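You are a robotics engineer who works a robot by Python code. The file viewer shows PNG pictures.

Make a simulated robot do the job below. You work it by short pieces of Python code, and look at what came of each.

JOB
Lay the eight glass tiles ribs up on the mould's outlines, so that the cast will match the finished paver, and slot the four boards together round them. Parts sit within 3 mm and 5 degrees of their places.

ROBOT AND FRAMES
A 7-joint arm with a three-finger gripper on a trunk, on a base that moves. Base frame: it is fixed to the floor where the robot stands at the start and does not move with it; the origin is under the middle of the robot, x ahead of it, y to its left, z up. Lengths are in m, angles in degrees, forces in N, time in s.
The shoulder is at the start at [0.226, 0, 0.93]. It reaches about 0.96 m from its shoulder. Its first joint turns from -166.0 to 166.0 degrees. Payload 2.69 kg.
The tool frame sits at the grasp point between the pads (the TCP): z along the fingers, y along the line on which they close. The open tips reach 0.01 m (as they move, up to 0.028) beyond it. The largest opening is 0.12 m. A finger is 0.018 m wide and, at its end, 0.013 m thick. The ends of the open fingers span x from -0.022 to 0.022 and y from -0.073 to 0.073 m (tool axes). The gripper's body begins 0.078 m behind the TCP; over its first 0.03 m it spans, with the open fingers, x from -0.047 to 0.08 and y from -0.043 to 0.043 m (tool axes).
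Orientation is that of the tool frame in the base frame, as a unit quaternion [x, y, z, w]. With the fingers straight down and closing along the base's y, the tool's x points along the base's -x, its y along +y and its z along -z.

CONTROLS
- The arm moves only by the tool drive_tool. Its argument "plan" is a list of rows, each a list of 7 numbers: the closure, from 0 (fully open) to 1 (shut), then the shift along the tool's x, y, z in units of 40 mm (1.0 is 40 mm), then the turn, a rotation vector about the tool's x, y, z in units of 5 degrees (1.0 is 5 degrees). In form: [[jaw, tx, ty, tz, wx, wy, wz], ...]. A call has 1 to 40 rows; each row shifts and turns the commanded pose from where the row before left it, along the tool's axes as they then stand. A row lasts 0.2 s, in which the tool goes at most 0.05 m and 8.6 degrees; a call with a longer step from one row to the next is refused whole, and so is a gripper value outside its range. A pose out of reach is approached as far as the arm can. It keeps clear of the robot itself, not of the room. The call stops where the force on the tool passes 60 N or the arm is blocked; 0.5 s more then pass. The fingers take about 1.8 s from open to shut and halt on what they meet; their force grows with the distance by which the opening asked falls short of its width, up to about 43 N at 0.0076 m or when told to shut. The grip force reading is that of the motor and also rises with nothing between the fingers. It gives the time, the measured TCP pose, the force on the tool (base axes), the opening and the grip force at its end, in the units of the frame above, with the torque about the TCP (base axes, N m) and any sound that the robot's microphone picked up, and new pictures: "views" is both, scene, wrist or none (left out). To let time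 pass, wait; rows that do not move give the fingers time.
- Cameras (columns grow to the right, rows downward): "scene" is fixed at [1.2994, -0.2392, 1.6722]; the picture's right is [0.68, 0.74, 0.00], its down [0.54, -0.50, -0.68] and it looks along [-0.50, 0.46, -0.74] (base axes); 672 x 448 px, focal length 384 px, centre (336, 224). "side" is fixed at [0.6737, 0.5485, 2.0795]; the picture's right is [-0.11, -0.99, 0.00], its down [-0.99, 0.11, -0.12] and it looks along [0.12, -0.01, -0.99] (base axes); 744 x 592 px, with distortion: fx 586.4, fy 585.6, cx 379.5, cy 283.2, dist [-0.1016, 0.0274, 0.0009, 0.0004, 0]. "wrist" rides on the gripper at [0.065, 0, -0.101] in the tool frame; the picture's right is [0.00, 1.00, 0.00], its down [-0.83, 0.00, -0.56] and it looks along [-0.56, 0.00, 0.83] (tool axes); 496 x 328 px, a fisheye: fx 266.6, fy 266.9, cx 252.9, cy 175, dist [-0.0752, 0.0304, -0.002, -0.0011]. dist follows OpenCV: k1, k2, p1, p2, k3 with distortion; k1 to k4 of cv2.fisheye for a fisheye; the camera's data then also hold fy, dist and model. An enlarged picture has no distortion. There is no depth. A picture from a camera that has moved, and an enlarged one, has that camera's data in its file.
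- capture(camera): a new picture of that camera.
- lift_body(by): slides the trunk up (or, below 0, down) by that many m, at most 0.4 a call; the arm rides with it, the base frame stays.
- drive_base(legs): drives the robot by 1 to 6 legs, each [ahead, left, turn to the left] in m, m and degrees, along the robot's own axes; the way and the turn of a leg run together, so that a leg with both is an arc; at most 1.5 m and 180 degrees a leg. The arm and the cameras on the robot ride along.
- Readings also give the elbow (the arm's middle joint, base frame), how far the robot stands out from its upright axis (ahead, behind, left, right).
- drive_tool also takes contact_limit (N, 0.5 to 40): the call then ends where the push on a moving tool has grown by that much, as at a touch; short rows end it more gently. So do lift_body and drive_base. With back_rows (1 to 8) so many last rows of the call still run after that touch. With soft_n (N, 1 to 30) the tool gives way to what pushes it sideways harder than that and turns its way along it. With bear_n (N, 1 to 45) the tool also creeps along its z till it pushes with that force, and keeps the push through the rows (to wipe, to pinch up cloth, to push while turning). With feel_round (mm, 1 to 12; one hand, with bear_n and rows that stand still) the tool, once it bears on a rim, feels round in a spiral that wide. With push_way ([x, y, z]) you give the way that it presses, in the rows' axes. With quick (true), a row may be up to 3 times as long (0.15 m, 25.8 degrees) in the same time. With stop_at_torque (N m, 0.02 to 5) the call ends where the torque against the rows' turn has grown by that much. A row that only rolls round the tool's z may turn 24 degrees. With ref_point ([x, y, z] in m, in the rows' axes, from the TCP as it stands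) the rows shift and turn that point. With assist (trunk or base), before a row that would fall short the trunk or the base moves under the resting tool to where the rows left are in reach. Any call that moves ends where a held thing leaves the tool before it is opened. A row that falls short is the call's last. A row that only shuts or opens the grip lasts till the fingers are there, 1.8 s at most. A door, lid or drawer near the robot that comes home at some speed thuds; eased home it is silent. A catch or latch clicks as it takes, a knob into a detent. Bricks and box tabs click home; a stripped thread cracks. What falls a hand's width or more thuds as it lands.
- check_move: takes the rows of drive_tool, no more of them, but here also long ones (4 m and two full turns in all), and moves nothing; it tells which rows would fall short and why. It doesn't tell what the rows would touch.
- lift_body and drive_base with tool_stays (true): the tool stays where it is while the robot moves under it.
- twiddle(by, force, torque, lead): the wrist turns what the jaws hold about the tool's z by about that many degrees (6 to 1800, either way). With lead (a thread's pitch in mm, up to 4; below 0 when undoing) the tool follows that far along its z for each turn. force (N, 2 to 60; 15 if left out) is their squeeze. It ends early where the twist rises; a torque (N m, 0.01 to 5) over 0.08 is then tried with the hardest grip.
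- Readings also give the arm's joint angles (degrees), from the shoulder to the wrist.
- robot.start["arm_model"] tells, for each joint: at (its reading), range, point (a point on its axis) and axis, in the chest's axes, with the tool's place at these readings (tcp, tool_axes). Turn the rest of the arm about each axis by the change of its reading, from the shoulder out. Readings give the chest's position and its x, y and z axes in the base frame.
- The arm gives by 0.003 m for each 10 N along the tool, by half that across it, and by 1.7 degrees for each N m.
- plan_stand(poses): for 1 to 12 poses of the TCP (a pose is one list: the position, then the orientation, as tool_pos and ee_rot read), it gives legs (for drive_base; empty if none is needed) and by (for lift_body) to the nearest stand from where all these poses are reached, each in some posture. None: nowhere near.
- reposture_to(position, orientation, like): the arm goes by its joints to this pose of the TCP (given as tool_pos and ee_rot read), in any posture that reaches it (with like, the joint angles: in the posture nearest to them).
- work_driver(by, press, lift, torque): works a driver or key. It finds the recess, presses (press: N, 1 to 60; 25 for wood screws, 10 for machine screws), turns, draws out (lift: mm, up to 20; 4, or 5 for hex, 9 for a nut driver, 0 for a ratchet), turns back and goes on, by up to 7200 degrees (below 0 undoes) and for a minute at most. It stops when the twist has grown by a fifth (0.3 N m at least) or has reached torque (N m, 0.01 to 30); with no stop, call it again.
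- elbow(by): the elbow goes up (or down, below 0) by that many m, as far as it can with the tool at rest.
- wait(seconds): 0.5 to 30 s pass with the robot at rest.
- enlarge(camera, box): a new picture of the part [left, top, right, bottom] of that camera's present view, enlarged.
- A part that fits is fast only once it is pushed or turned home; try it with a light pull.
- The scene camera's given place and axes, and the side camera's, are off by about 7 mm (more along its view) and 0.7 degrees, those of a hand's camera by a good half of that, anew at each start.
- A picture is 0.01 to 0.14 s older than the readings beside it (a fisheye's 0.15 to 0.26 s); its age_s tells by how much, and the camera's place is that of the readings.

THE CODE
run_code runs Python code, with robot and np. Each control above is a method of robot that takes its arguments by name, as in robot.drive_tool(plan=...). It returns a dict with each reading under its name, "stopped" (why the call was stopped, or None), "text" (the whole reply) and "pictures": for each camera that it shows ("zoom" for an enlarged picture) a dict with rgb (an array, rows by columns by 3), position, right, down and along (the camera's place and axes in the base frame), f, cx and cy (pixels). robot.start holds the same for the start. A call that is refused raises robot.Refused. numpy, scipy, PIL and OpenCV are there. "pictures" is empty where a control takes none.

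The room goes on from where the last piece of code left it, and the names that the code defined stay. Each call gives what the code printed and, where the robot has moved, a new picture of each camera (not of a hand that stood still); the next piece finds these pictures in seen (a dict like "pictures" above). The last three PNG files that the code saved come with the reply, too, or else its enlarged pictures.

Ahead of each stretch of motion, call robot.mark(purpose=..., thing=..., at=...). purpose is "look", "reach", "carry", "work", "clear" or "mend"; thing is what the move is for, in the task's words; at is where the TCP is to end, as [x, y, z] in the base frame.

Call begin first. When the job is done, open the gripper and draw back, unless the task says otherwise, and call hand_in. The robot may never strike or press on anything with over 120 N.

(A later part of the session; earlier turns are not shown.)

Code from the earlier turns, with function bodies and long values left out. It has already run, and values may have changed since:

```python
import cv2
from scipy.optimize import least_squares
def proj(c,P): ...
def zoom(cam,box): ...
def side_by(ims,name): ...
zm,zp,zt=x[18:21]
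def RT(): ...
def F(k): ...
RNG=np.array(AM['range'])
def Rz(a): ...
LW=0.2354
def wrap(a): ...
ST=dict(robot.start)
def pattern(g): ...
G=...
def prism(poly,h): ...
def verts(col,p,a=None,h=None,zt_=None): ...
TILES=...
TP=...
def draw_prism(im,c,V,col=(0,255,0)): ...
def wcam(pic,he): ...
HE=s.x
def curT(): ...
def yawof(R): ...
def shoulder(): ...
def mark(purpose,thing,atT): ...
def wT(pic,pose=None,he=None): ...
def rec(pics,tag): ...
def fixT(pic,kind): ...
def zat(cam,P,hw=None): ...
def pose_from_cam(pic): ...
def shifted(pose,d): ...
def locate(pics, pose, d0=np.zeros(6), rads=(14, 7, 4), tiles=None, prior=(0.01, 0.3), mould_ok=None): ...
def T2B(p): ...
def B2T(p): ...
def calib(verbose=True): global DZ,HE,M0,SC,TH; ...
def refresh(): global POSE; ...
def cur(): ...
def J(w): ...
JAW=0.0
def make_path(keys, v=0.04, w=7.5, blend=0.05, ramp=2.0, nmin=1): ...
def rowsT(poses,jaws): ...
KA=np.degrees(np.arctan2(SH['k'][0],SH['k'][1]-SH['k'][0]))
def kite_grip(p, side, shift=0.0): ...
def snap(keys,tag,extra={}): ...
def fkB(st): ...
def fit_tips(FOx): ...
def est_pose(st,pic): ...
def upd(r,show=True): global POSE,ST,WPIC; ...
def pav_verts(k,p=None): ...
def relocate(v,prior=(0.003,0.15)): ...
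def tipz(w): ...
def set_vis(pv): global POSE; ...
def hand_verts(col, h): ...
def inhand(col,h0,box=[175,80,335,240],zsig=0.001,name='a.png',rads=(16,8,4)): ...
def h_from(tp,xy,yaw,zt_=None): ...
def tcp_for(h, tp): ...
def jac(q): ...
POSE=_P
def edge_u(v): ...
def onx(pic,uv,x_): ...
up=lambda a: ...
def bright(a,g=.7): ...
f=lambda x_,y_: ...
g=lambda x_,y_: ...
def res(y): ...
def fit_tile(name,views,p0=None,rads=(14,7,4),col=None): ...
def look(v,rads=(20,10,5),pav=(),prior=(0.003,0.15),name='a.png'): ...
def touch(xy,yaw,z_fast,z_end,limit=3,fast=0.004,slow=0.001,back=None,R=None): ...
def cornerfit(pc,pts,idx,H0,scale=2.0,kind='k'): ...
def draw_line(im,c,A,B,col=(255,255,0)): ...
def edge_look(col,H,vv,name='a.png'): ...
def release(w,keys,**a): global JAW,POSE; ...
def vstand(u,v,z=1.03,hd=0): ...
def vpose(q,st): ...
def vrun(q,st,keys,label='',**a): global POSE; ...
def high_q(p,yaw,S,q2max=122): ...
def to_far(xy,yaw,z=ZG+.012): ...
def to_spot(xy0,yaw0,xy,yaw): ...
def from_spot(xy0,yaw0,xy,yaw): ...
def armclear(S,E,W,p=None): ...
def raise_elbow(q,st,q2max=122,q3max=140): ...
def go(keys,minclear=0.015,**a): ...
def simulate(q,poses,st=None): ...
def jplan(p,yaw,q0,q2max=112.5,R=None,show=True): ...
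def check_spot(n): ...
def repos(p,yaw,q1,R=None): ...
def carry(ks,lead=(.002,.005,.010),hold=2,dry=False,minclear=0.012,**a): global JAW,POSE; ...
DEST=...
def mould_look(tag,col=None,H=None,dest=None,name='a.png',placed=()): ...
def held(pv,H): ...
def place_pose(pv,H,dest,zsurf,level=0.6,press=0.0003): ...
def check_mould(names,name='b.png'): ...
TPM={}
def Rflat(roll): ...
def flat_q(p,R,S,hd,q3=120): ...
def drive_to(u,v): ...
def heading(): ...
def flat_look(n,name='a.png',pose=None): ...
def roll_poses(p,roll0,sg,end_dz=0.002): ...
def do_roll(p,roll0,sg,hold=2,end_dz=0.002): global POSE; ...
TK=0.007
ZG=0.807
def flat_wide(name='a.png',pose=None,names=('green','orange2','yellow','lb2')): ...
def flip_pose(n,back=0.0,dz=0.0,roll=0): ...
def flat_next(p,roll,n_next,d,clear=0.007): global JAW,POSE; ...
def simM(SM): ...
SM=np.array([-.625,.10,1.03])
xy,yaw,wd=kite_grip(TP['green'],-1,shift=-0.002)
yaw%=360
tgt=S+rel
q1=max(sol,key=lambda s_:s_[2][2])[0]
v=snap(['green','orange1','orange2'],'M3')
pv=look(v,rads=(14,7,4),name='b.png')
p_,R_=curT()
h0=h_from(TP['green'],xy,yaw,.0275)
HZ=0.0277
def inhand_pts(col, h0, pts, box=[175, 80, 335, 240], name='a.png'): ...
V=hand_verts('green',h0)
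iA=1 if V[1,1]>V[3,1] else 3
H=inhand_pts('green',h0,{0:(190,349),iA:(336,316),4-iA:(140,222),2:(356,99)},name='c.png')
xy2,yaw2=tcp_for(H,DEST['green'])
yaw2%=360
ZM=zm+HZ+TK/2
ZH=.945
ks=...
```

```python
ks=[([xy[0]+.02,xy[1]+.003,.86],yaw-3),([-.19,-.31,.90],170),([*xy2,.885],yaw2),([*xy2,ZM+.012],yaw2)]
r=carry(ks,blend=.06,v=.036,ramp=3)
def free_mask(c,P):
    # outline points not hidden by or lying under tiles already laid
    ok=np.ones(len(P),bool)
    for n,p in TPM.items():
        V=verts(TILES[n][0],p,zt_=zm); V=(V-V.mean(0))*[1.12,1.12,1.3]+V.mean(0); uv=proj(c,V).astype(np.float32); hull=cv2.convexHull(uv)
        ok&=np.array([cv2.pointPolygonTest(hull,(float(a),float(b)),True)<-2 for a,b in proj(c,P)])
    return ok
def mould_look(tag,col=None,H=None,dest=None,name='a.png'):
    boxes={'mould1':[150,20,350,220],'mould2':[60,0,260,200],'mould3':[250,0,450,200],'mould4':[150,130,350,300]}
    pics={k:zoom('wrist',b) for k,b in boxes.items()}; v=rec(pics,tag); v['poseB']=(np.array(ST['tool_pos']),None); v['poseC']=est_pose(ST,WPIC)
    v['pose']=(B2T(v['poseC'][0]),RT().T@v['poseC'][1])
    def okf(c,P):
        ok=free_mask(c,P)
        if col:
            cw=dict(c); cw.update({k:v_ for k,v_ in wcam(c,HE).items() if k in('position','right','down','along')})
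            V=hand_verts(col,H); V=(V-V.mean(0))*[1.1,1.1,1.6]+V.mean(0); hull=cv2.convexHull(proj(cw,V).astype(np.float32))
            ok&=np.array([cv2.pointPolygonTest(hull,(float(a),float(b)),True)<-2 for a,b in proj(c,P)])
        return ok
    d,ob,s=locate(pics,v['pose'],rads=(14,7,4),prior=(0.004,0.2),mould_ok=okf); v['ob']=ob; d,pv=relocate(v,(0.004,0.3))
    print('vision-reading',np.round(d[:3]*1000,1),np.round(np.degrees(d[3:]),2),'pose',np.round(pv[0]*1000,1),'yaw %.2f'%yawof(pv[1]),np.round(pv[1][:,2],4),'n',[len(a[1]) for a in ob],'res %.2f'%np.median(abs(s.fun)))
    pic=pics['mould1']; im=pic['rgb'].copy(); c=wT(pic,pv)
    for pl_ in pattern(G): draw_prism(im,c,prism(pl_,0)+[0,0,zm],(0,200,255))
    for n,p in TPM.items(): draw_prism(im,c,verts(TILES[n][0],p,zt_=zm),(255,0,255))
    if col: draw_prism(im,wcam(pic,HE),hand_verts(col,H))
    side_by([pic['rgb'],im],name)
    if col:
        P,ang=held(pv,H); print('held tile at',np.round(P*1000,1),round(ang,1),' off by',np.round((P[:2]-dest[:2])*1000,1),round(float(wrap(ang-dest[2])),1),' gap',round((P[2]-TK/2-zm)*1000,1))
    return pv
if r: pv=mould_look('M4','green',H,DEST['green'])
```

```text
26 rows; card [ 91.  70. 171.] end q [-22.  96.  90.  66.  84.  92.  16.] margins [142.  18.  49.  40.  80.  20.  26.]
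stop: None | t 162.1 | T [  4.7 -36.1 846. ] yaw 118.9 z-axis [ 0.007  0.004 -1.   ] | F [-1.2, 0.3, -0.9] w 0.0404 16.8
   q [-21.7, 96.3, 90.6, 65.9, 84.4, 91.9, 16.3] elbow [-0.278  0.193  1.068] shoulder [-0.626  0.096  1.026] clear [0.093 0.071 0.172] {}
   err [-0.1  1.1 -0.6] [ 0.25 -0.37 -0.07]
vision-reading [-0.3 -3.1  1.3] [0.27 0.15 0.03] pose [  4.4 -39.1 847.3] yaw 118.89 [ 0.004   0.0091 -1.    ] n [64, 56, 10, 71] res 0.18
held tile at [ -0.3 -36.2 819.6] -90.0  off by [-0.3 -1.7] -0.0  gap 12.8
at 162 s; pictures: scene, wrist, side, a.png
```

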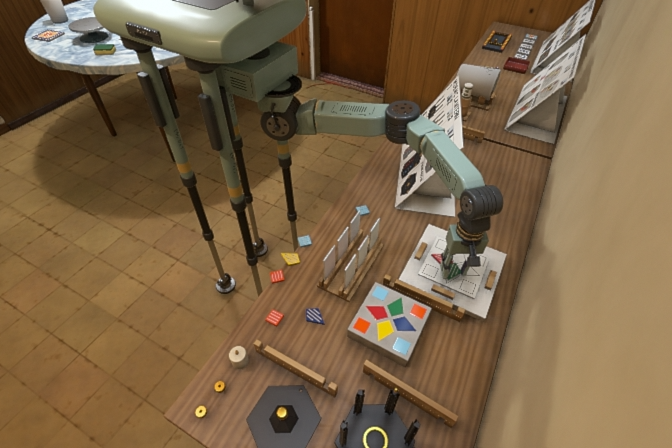

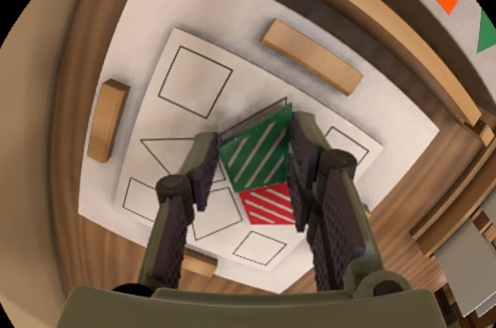

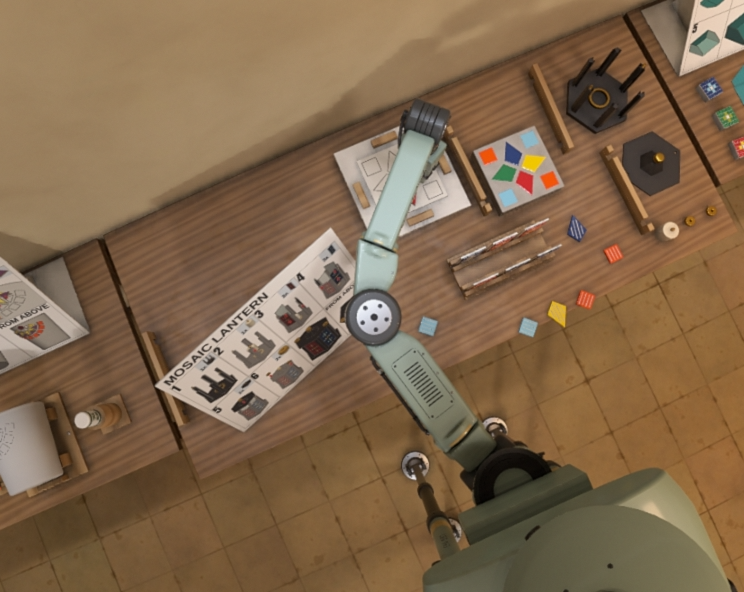

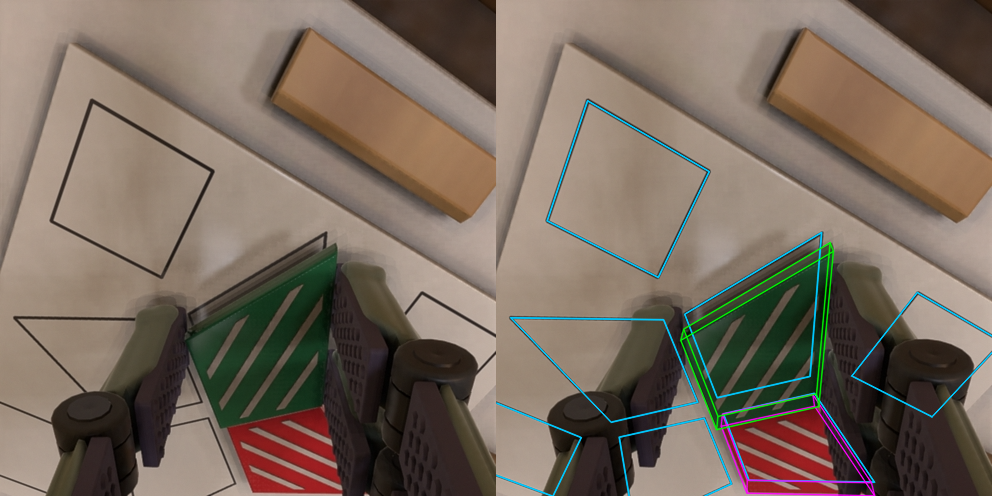

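```python
def set_down(col,H,dest,pv,tag):
    set_vis(pv); pt,Rt=place_pose(pv,H,dest,zm,press=-0.0002)
    r=go([(pt+[0,0,.005],Rt),(pt,Rt)],v=.004,ramp=1,blend=.002,hold=2,minclear=.005)
    return mould_look(tag,col,H,dest)
pv=set_down('green',H,DEST['green'],pv,'M5')
```

```text
held at [ -0.3 -36.2 819.6] -90.0 off by [-0.3 -1.7] -0.0 gap 12.8
stop: None | t 163.6 | T [  6.1 -35.  834. ] yaw 118.9 z-axis [ 0.002 -0.007 -1.   ] | F [-0.8, -0.5, -0.2] w 0.0404 16.2
   q [-21.8, 95.2, 91.0, 65.6, 84.6, 90.9, 16.8] elbow [-0.278  0.192  1.059] shoulder [-0.625  0.096  1.026] clear [0.089 0.066 0.172] {}
   7 rows, err [ 1.3  2.3 -0.7] [-0.6  -0.03 -0.05] mean F [-0.03, -0.53, 0.09]
vision-reading [ 0.3 -2.4  0.6] [0.26 0.08 0.05] pose [  6.4 -37.4 834.5] yaw 118.93 [ 0.0006 -0.0023 -1.    ] n [63, 54, 14, 79] res 0.17
held tile at [  1.6 -34.8 806.8] -90.0  off by [ 1.6 -0.3] 0.0  gap -0.0
at 164 s; pictures: scene, wrist, side, a.png
```

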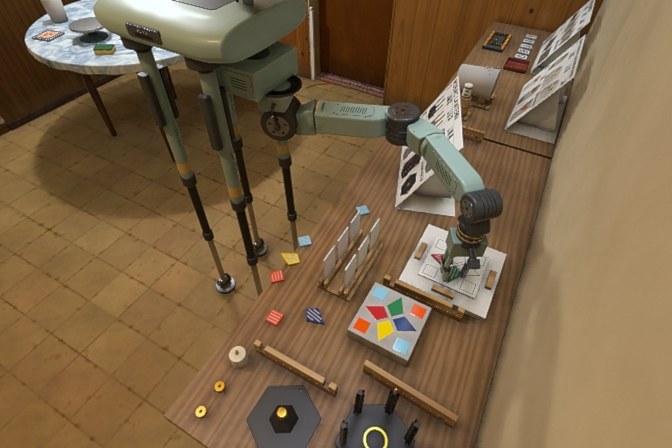

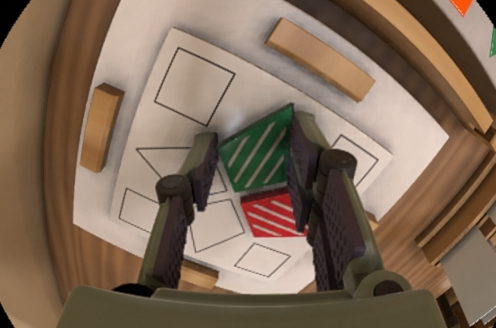

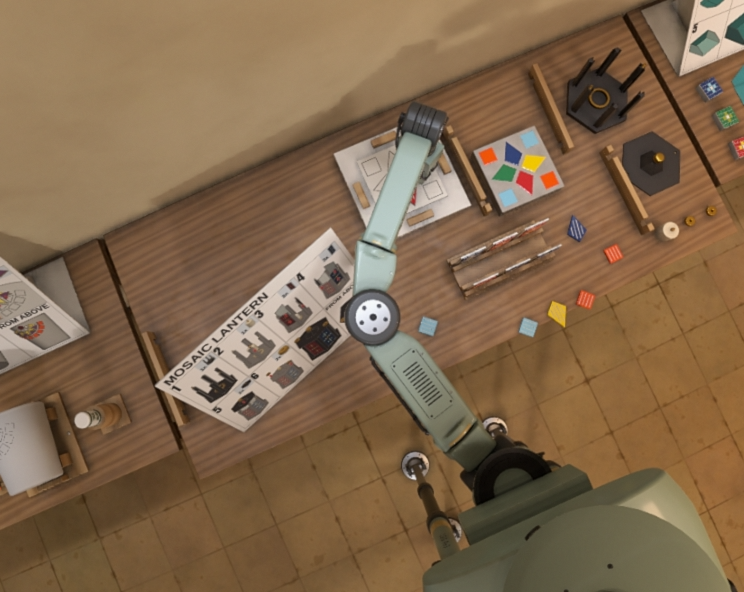

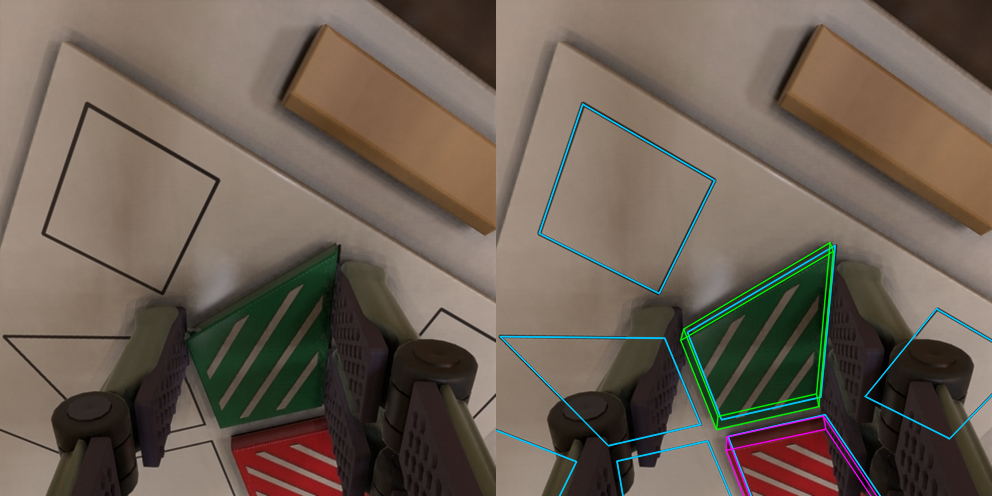

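```python
def trim(pv,H,dest,dz=-0.0004,gain=1.0,tag='t',col=None):
    set_vis(pv); P,ang=held(pv,H); d=np.r_[(dest[:2]-P[:2])*gain,0]; R=Rz(float(wrap(dest[2]-ang))*gain)@pv[1]; p=pv[0]+d+pv[1]@H[:3]-R@H[:3]
    rows=rowsT([(p,R),(p+[0,0,dz],R)],[JAW]*2)+[[JAW,0,0,0,0,0,0]]*2
    r=robot.drive_tool(plan=rows); upd(r); print('   mean F',r.get('mean force')); return mould_look(tag,col,H,dest)
pv=trim(pv,H,DEST['green'],tag='M6',col='green')
```

```text
stop: None | t 164.5 | T [  5.4 -35.1 834.1] yaw 118.8 z-axis [ 0.002 -0.006 -1.   ] | F [0.0, -0.1, 0.1] w 0.0404 16.3
   q [-22.1, 95.3, 91.0, 66.1, 84.6, 90.9, 16.6] elbow [-0.279  0.195  1.061] shoulder [-0.626  0.096  1.026] clear [0.09  0.065 0.172] {}
   mean F [-0.11, -0.06, -0.13]
vision-reading [-0.2 -1.8  0.5] [0.21 0.06 0.11] pose [  5.2 -36.8 834.6] yaw 118.94 [ 0.001  -0.0024 -1.    ] n [63, 56, 14, 75] res 0.17
held tile at [  0.3 -34.3 806.9] -90.0  off by [0.3 0.3] 0.0  gap 0.0
at 165 s; pictures: scene, wrist, side, a.png
```

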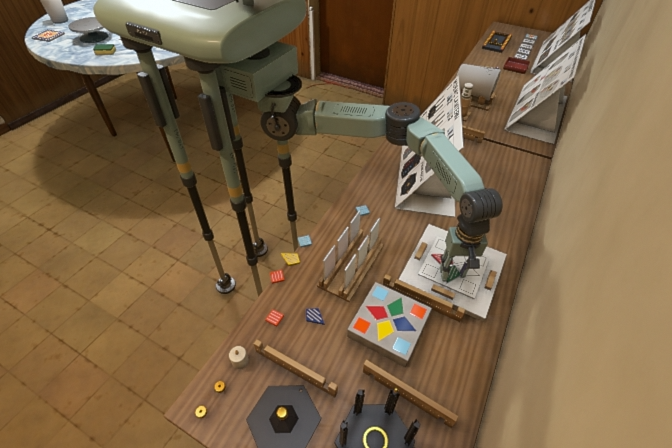

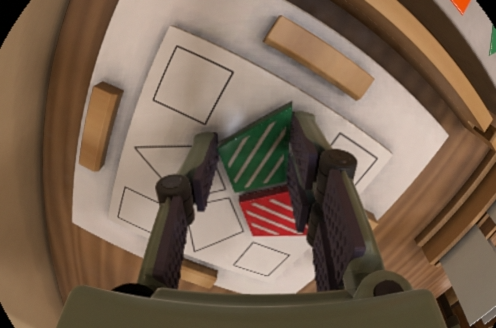

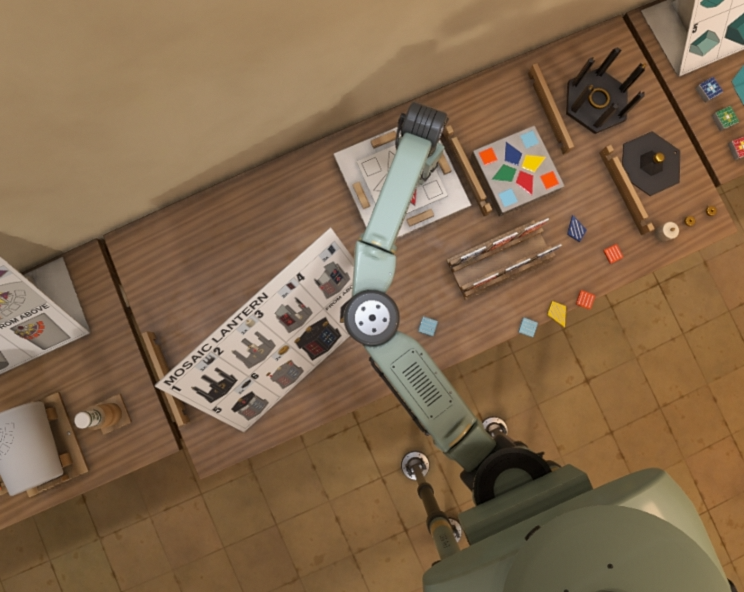

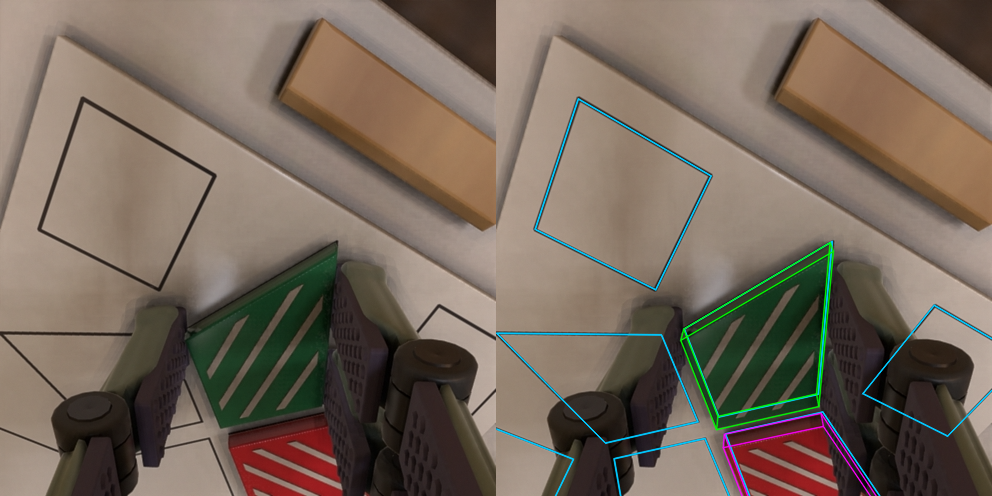

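```python
def release(w,keys,dz=0.0,hold=0,minclear=.012,**a):
    global JAW,POSE
    p,R=curT(); pre=rowsT([(p+[0,0,dz],R)],[JAW]) if dz else []
    J0=JAW; JAW=J(w); poses,jaws=make_path(keys,**a); JAW=J0
    if dz: _P=POSE; set_vis((p+[0,0,dz],R))
    rows=pre+[[J(w),0,0,0,0,0,0]]+rowsT(poses,jaws)+[[float(jaws[-1]),0,0,0,0,0,0]]*hold
    if dz: POSE=_P
    sim=simulate(ST['joint angles'],poses); S=shoulder()
    cl=np.array([armclear(S,E,p_-LW*R_[:,2],p_) for (q,E),(p_,R_) in zip(sim,poses)]); Q=np.array([q for q,E in sim])
    print(len(rows),'rows; card',np.round(cl.min(0)*1000),'end q',np.round(Q[-1]),'margins',np.round(np.minimum(Q-RNG[:,0],RNG[:,1]-Q).min(0)))
    ck=robot.check_move(plan=rows)['text']; assert 'every row' in ck and cl.min()>minclear,ck
    r=robot.drive_tool(plan=rows); JAW=float(jaws[-1]); upd(r); print('   err',np.round((curT()[0]-poses[-1][0])*1000,1)); return r
set_vis(pv); p,R=curT()
xy,yaw,wd=kite_grip(TP['blue'],-1,shift=-0.002); yaw%=360; print(xy,yaw)
mark('reach','blue glass tile',[*xy,ZG])
r=release(.049,[([*p[:2],.885],119),([-.17,-.31,.895],175,J(.054)),([*xy,.86],yaw),([*xy,ZG+.014],yaw)],dz=-.0004,hold=2,blend=.05)
check_mould(['red','green'])
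v=snap(['blue'],'M7'); pv=look(v)
```

```text
[-0.2612 -0.3155] 197.44258691636458
20 rows; card [ 91.  70. 172.] end q [   2.  101.   96.   93.   79.   84. -111.] margins [142.  21.  51.  54.  80.  20.  61.]
stop: None | t 168.8 | T [-264.  -314.7  821.8] yaw -162.7 z-axis [-0.002 -0.008 -1.   ] | F [1.1, 0.3, -0.1] w 0.0537 0.1
   q [1.4, 100.0, 94.8, 93.3, 80.2, 84.3, -111.6] elbow [-0.27   0.049  1.088] shoulder [-0.626  0.096  1.026] clear [0.153 0.163 0.393] {}
   err [-2.8  0.8  0.8]
red [-34.3  -0.2] 180.1 43 0.12
    off by [ 0.19 -0.19] 0.09
green [  0.5 -34.8] 270.1 48 0.41
    off by [ 0.46 -0.33] 0.13
vision-reading [3.8 0.8 3.4] [ 0.01 -0.    0.01] pose [-260.2 -314.   825.2] n [25]
at 169 s; pictures: scene, wrist, side, b.png, a.png
```

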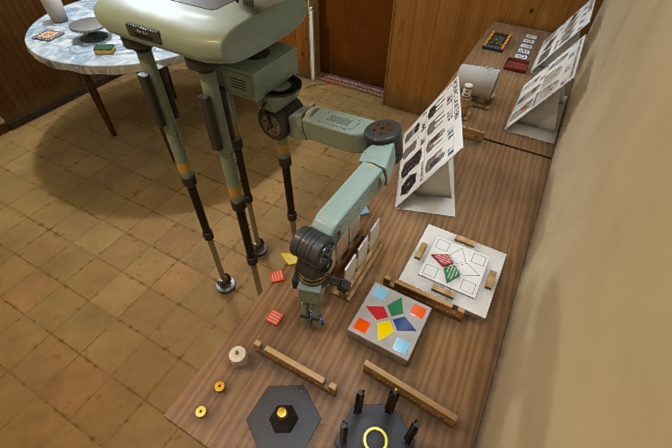

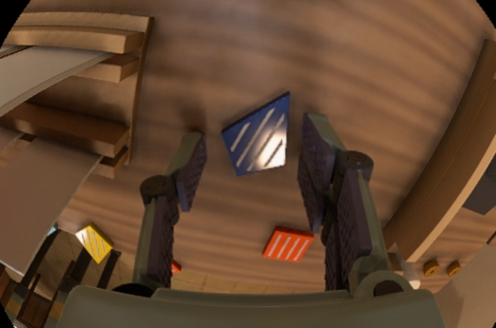

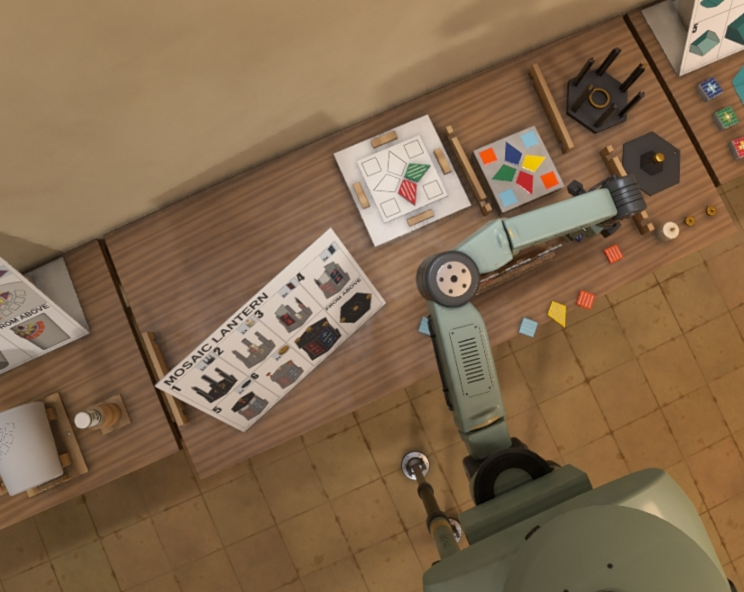

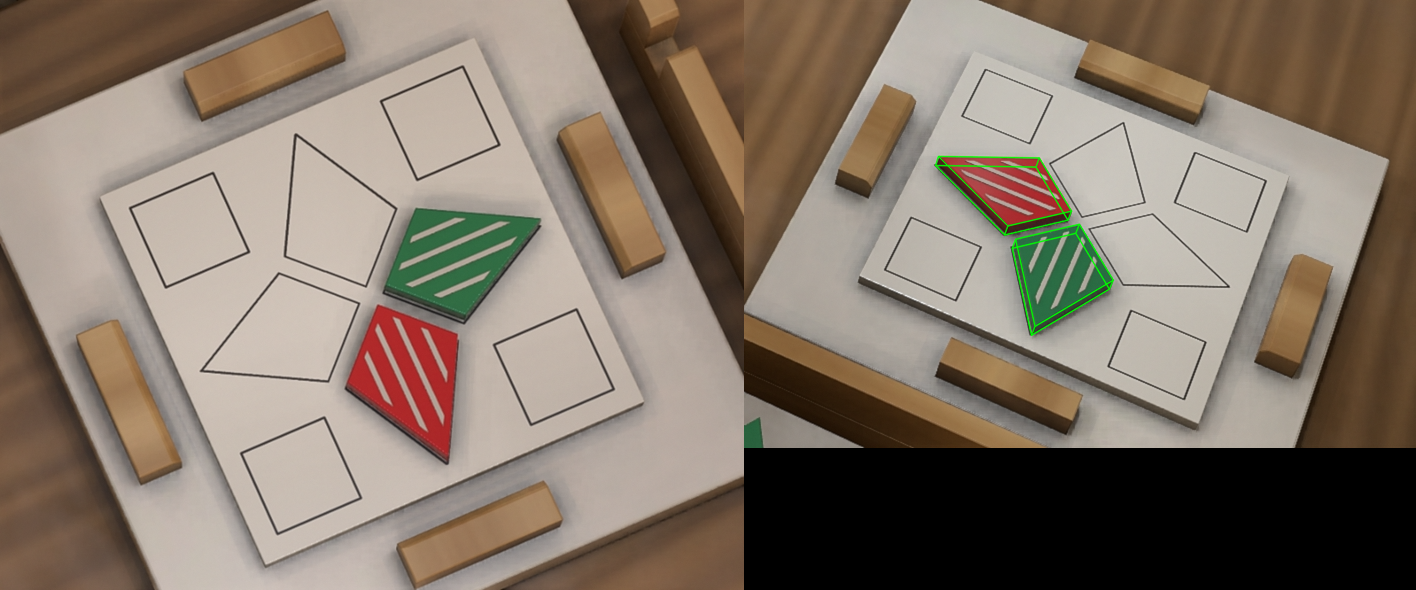

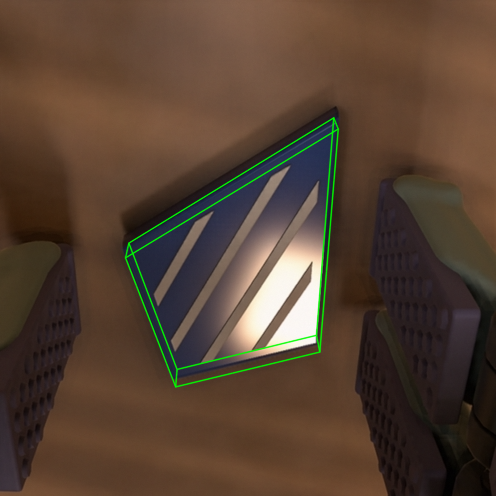

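```python
p_,R_=curT(); set_vis((p_+[.0014,.0003,0],R_))
r=go([([*xy,ZG+.005],yaw),([*xy,ZG+.0002],yaw)],v=.006,blend=.003,ramp=1,hold=1,then_jaw=J(.0365))
h0=h_from(TP['blue'],xy,yaw,HZ); print(h0)
pic=zoom('wrist',[175,80,335,240]); im=bright(pic['rgb'],.6); i2=im.copy(); draw_prism(i2,wcam(pic,HE),hand_verts('blue',h0)); side_by([im,i2],'a.png')
```

```text
stop: None | t 170.9 | T [-262.1 -315.2  807.6] yaw -162.7 z-axis [ 0.     0.004 -1.   ] | F [0.1, 0.1, 2.3] w 0.0403 16.1
   q [2.0, 99.1, 96.2, 92.7, 81.2, 83.7, -111.6] elbow [-0.271  0.046  1.082] shoulder [-0.626  0.096  1.026] clear [0.153 0.163 0.391] {}
   7 rows, err [-0.9  0.3  0.4] [ 0.21 -0.01 -0.1 ] mean F [0.38, -0.06, 0.69]
[-0.0035  0.003   0.0277 28.716 ]
at 171 s; pictures: scene, wrist, side, a.png
```

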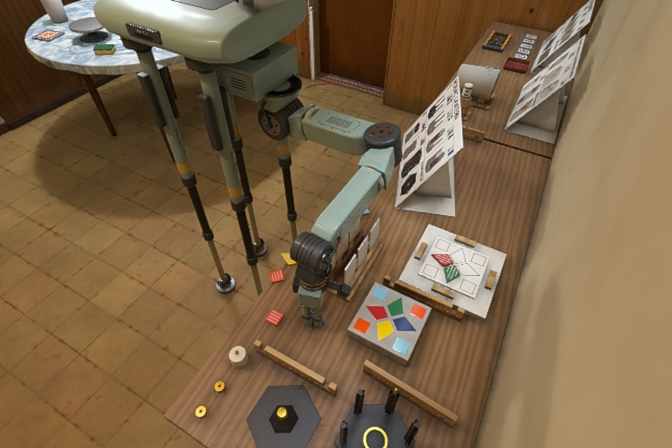

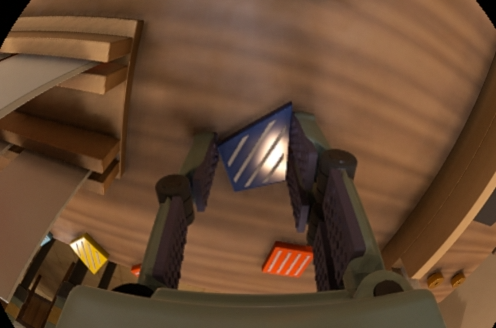

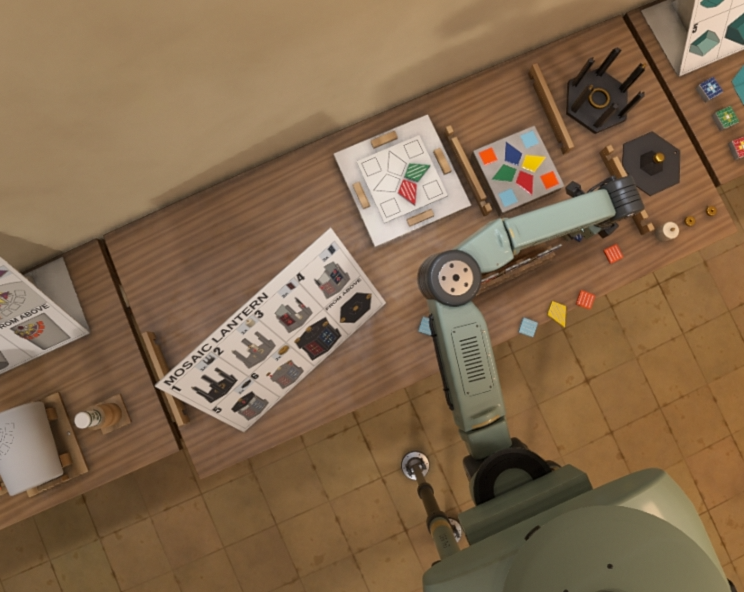

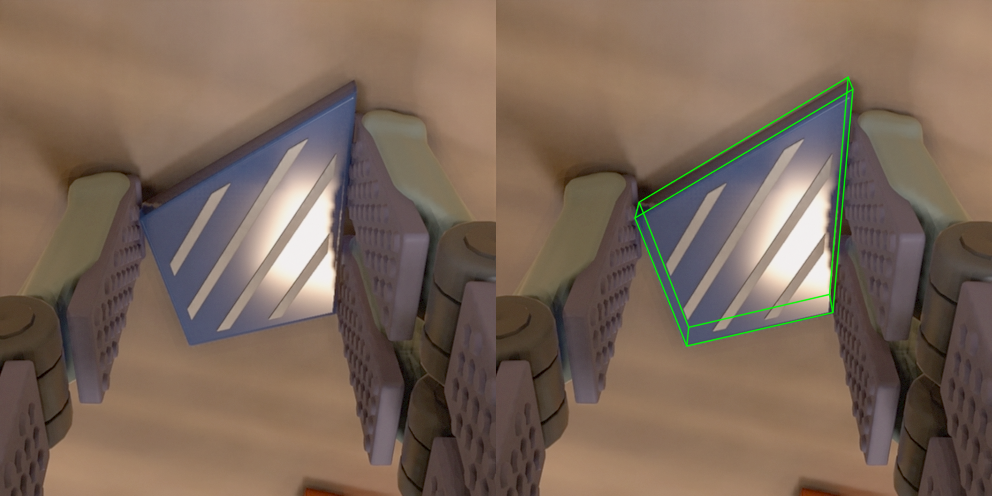

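```python
V=hand_verts('blue',h0); iA=1 if V[1,1]>V[3,1] else 3
H=inhand_pts('blue',h0,{0:(190,346),iA:(336,313),4-iA:(141,219),2:(356,95)},name='c.png')
H[1]=(H[1]+.003)/2; H[3]=(H[3]+28.716)/2
dY=np.array([np.sin(np.radians(KA)),np.cos(np.radians(KA))]); AIM={'blue':DEST['blue']-np.r_[dY*.0011,0],'yellow':DEST['yellow']+np.r_[dY*.0012,0]}; print(AIM)
xy2,yaw2=tcp_for(H,AIM['blue']); yaw2%=360; print(xy2,yaw2)
mark('carry','blue glass tile',[*xy2,ZM])
ks=[([xy[0]+.01,xy[1],.865],yaw),([-.16,-.30,.885],200),([*xy2,.885],yaw2),([*xy2,ZM+.012],yaw2)]
r=carry(ks,blend=.05,v=.036,ramp=3)
if r: pv=mould_look('M8','blue',H,AIM['blue'])
```

```text
in hand [-3.95  3.01 27.7 ] 29.11 [-0.1  1.4 -0.   1.9 -1.8  0.5  1.7 -2.4]
{'blue': array([ 0.034, -0.001,  0.   ]), 'yellow': array([ 0.0006,  0.0356, 90.    ])}
[0.036  0.0036] 208.91111554754858
23 rows; card [ 97.  58. 151.] end q [-21.  98.  95.  56.  81.  91. -65.] margins [143.  21.  51.  54.  83.  22.  60.]
stop: None | t 175.8 | T [ 37.9   4.1 846.6] yaw -151.2 z-axis [ 0.005  0.002 -1.   ] | F [-0.1, -0.2, -0.4] w 0.0403 16.2
   q [-20.7, 98.5, 95.7, 56.2, 80.0, 89.9, -64.5] elbow [-0.276  0.186  1.075] shoulder [-0.625  0.096  1.026] clear [0.098 0.059 0.155] {}
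   err [1.9 0.5 0.1] [ 0.11 -0.26 -0.07]
vision-reading [ 0.5 -0.5  0.7] [-0.1   0.26  0.1 ] pose [ 38.4   3.6 847.2] yaw -151.06 [ 0.      0.0003 -1.    ] n [55, 51, 10, 52] res 0.20
held tile at [ 36.4  -1.  819.5] 0.0  off by [ 2.4 -0. ] 0.0  gap 12.7
at 176 s; pictures: scene, wrist, side, c.png, a.png
```

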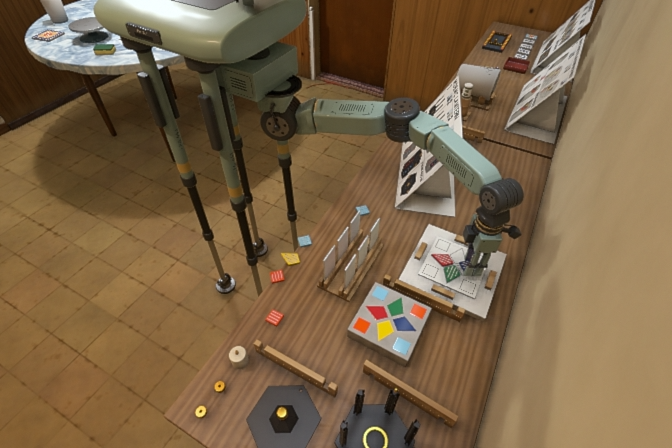

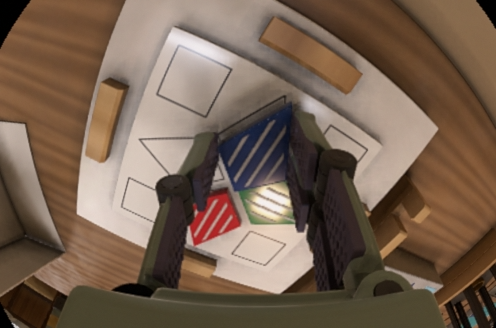

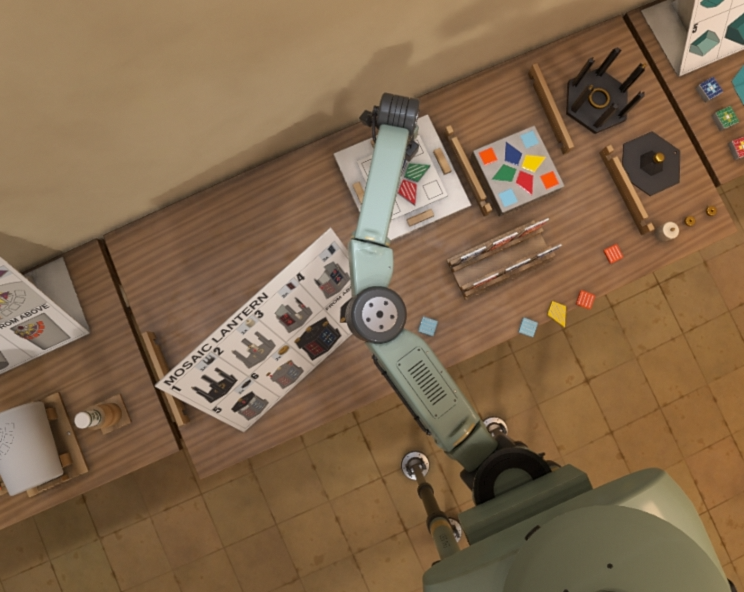

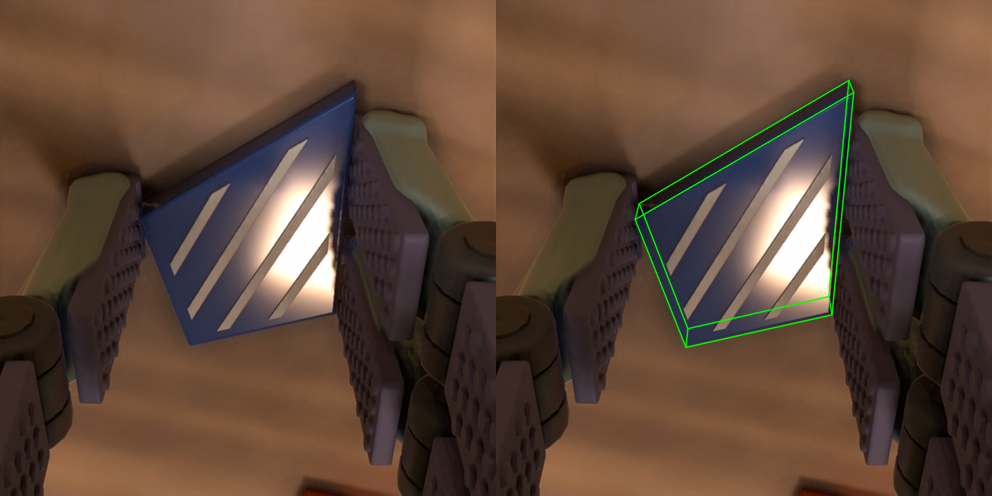

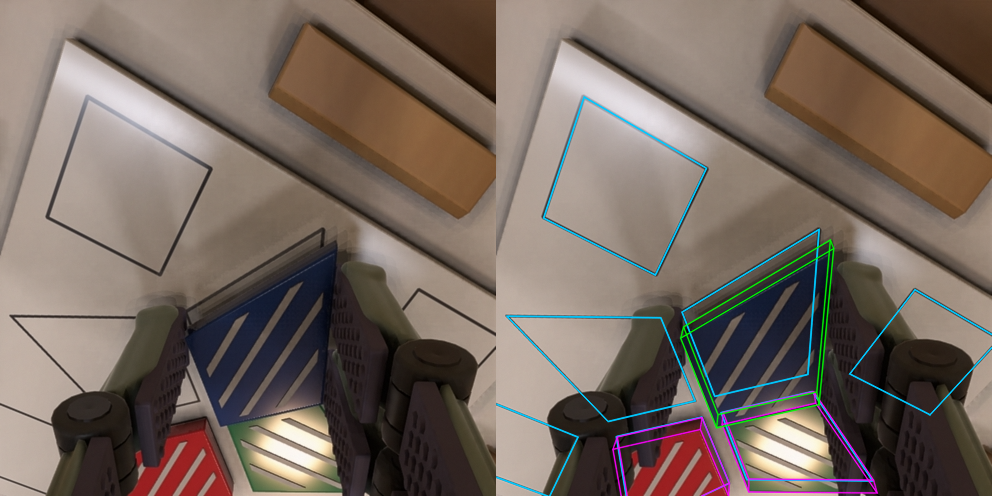

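```python
pv=set_down('blue',H,AIM['blue'],pv,'M9')
```

```text
held at [ 36.4  -1.  819.5] 0.0 off by [ 2.4 -0. ] 0.0 gap 12.7
stop: None | t 177.2 | T [ 33.8   4.2 834.8] yaw -151.1 z-axis [ 0.004  0.001 -1.   ] | F [-0.5, -0.6, -0.6] w 0.0403 16.5
   q [-21.5, 97.8, 96.1, 58.0, 80.4, 88.9, -65.4] elbow [-0.278  0.192  1.071] shoulder [-0.625  0.096  1.026] clear [0.095 0.055 0.155] {}
   7 rows, err [-2.2  0.6  0.1] [ 0.07 -0.22 -0.05] mean F [0.15, -0.09, -0.51]
vision-reading [ 0.9 -0.3  0.9] [-0.09  0.24  0.12] pose [ 34.7   3.9 835.8] yaw -151.03 [-0.0003 -0.0002 -1.    ] n [58, 49, 14, 54] res 0.21
held tile at [ 32.7  -0.7 808.1] 0.1  off by [-1.3  0.3] 0.1  gap 1.2
at 177 s; pictures: scene, wrist, side, a.png
```

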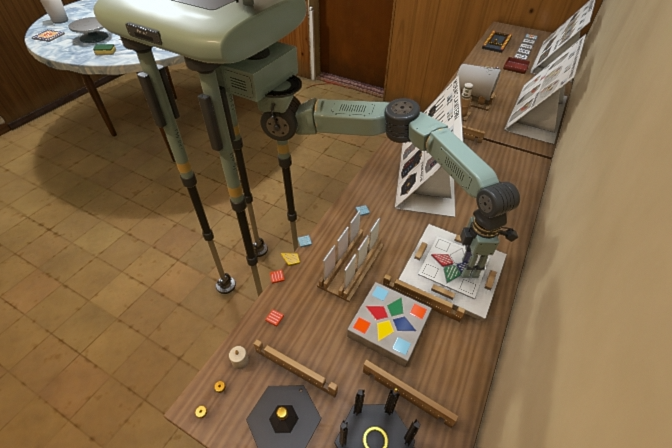

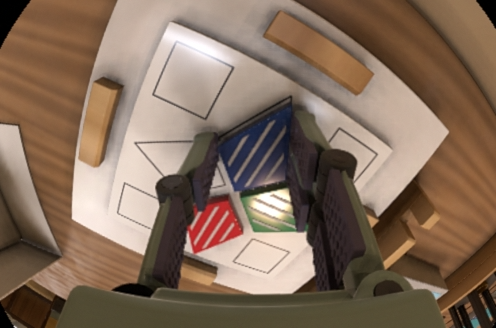

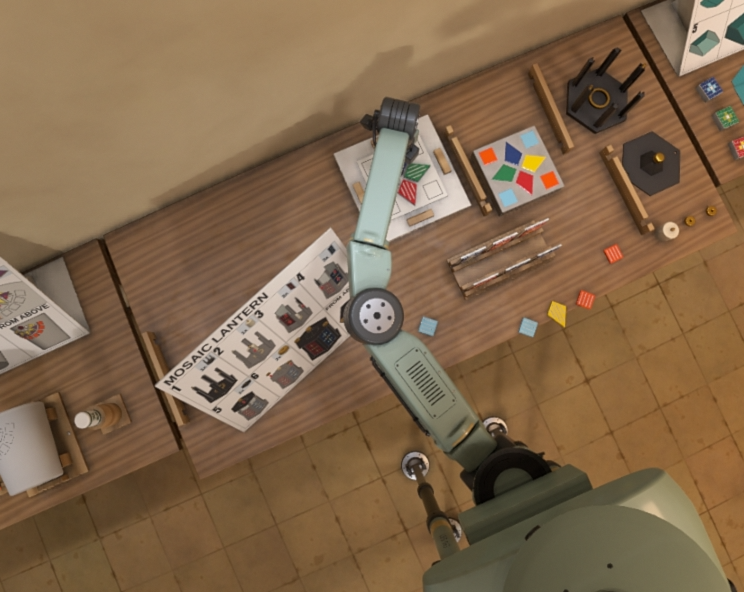

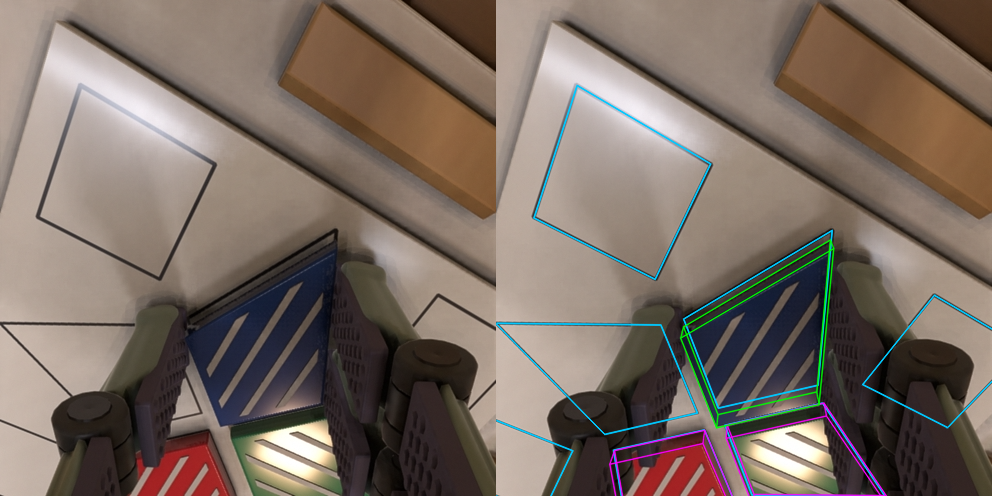

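```python
print(H,pv,AIM,DEST,TP,TPM)
print(curT())
```

```text
[-0.004   0.003   0.0277 28.9111] (array([0.0347, 0.0039, 0.8358]), array([[ 0.8748,  0.4844, -0.0003],
       [ 0.4844, -0.8748, -0.0002],
       [-0.0004,  0.    , -1.    ]])) {'blue': array([ 0.034, -0.001,  0.   ]), 'yellow': array([ 0.0006,  0.0356, 90.    ])} {'red': array([ -0.0345,   0.    , 180.    ]), 'yellow': array([ 0.    ,  0.0345, 90.    ]), 'blue': array([0.0345, 0.    , 0.    ]), 'green': array([  0.    ,  -0.0345, 270.    ]), 'lb2': array([0.0522, 0.0522, 0.    ]), 'lb1': array([-0.0522, -0.0522,  0.    ]), 'orange2': array([-0.0522,  0.0522,  0.    ]), 'orange1': array([ 0.0522, -0.0522,  0.    ])} {'yellow': array([ -0.4171,  -0.1958, 180.9694]), 'lb2': array([ -0.4191,  -0.1207, 226.4106]), 'orange2': array([ -0.4163,  -0.267 , 225.7142]), 'red': array([ 0.0645,  0.5883, 39.4131]), 'green': array([-0.4154, -0.3466,  0.7248]), 'blue': array([ -0.2636,  -0.3195, -11.2734]), 'orange1': array([-0.3484, -0.3735,  1.2754]), 'lb1': array([-0.3267,  0.0823, 48.4   ])} {'red': array([ -0.0343,  -0.0002, 180.0905]), 'green': array([  0.0005,  -0.0348, 270.131 ])}
(array([0.0351, 0.0038, 0.8348]), array([[ 0.8755,  0.4832,  0.0012],
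       [ 0.4832, -0.8755,  0.0005],
       [ 0.0013,  0.0001, -1.    ]]))
at 177 s; pictures: none, as the robot has not moved
```

```python
mark('carry','blue glass tile',[0.0357,0.0036,0.8346])
pv=trim(pv,H,AIM['blue'],dz=-0.0011,gain=0.8,tag='blue_t2',col='blue')
```

```text
stop: None | t 178.1 | T [ 35.4   3.7 835.2] yaw -151.1 z-axis [ 0.005  0.002 -1.   ] | F [-0.1, 0.3, -0.8] w 0.0403 16.3
   q [-21.2, 97.8, 96.1, 57.4, 80.4, 88.9, -65.1] elbow [-0.278  0.19   1.07 ] shoulder [-0.625  0.096  1.026] clear [0.096 0.055 0.156] {}
   mean F [-0.09, 0.13, -0.23]
vision-reading [ 0.8 -0.6  0.5] [-0.12  0.3   0.08] pose [ 36.1   3.1 835.7] yaw -151.07 [-0.0004 -0.0001 -1.    ] n [54, 53, 13, 53] res 0.20
held tile at [ 34.1  -1.5 808. ] 0.0  off by [ 0.1 -0.5] 0.0  gap 1.1
at 178 s; pictures: scene, wrist, side, a.png
```

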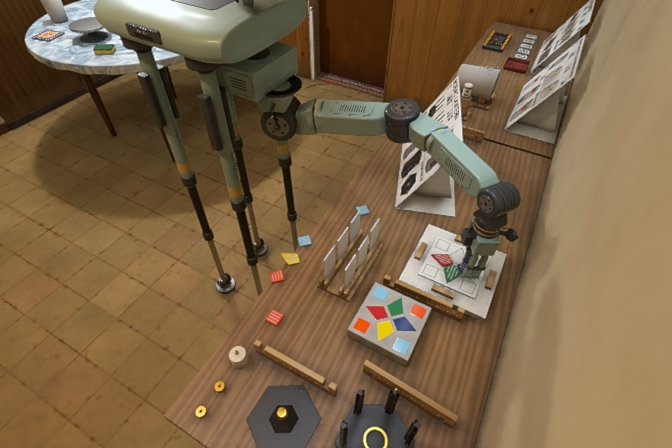

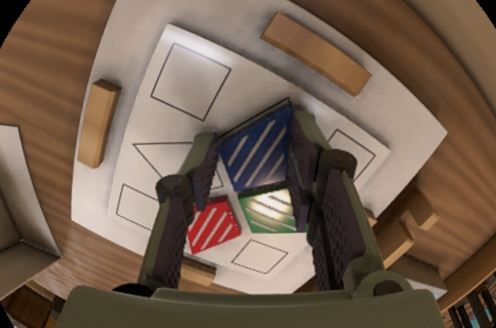

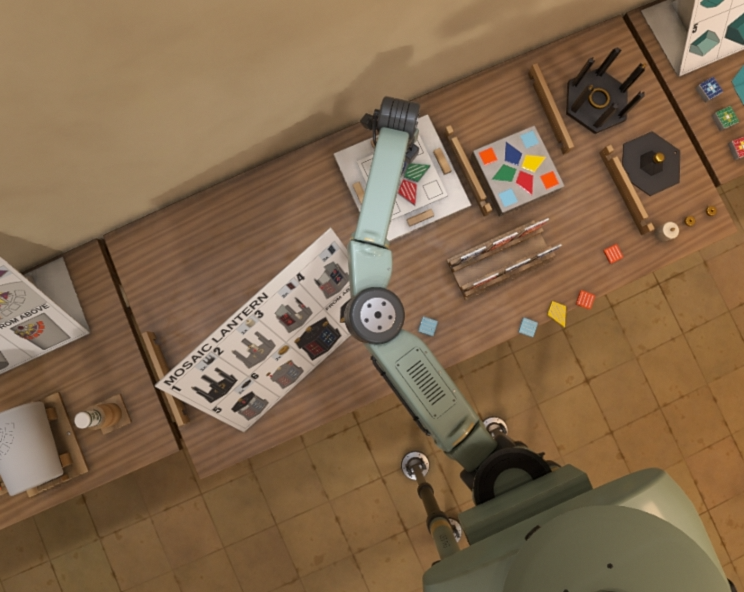

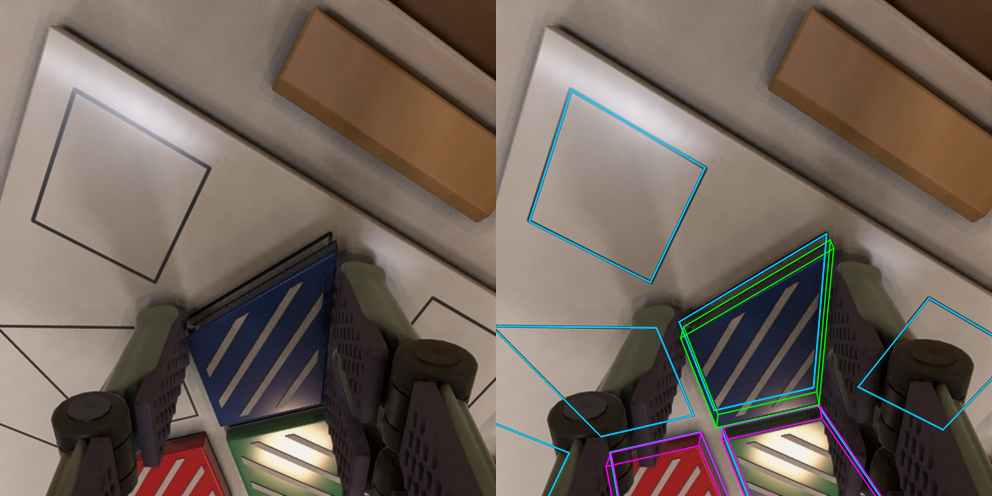

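```python
set_vis(pv)
xy,yw,wd=kite_grip(TP['yellow'],+1,shift=0.006); print(xy,yw,wd)
p,R=curT()
keys=[(p+[0,0,.035],R,J(.049)),(np.array([0.0,-0.01,ZH]),200,J(.054)),(np.array([-0.33,-0.16,ZH]),160),(np.r_[xy,ZG+0.07],yw),(np.r_[xy,ZG+0.03],yw)]
q=vrun(np.array(ST['joint angles']),ST,keys,'to yellow',v=.04,blend=.05)
print(len(make_path(keys,v=.04,blend=.05)[0]))
```

```text
[-0.4258 -0.1878] 152.2534085820954 0.04016715296941289
to yellow  n=18 card [ 99.  59. 144.] q [-14. 107.  89. 134.  76.  79. -92.] marg [132.  14.  51.  13.  84.  19.  80.] Ez 1.13 err 0
18
at 178 s; pictures: none, as the robot has not moved
```

```python
keys=[(p+[0,0,.035],R,J(.049)),(np.array([0.01,-0.005,ZH]),200,J(.054)),(np.array([-0.365,-0.168,ZH]),158),(np.r_[xy,ZG+0.07],yw),(np.r_[xy,ZG+0.03],yw)]
mark('reach','yellow glass tile',np.r_[xy,ZG+0.03])
r=release(.049,keys,dz=-0.0011,hold=2,v=.04,blend=.04)
check_mould(['red','green','blue'])
v=snap(['yellow','lb2','orange2'],'yellow_pre'); pv=look(v)
```

```text
22 rows; card [ 99.  60. 143.] end q [-14. 108.  89. 134.  76.  79. -91.] margins [131.  13.  51.  13.  84.  18.  81.]
stop: None | t 182.8 | T [-425.4 -186.3  835.5] yaw 152.4 z-axis [ 0.003  0.002 -1.   ] | F [0.0, -0.9, 0.9] w 0.0536 0.1
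   q [-13.6, 103.1, 87.6, 133.7, 78.9, 83.0, -92.6] elbow [-0.273  0.14   1.11 ] shoulder [-0.625  0.097  1.027] clear [0.126 0.136 0.32 ] {}
   err [ 0.5  1.5 -1.5]
red [-34.3  -0.2] 180.1 43 0.12
    off by [ 0.18 -0.18] 0.1
green [  0.5 -34.7] 270.2 48 0.49
    off by [ 0.54 -0.22] 0.25
blue [34.9 -0.9] -0.8 57 0.64
    off by [ 0.4  -0.88] -0.82
vision-reading [ 1.1 -1.1  1.7] [0.08 0.01 0.18] pose [-424.3 -187.4  837.3] n [38, 16, 32]
at 183 s; pictures: scene, wrist, side, b.png, a.png
```

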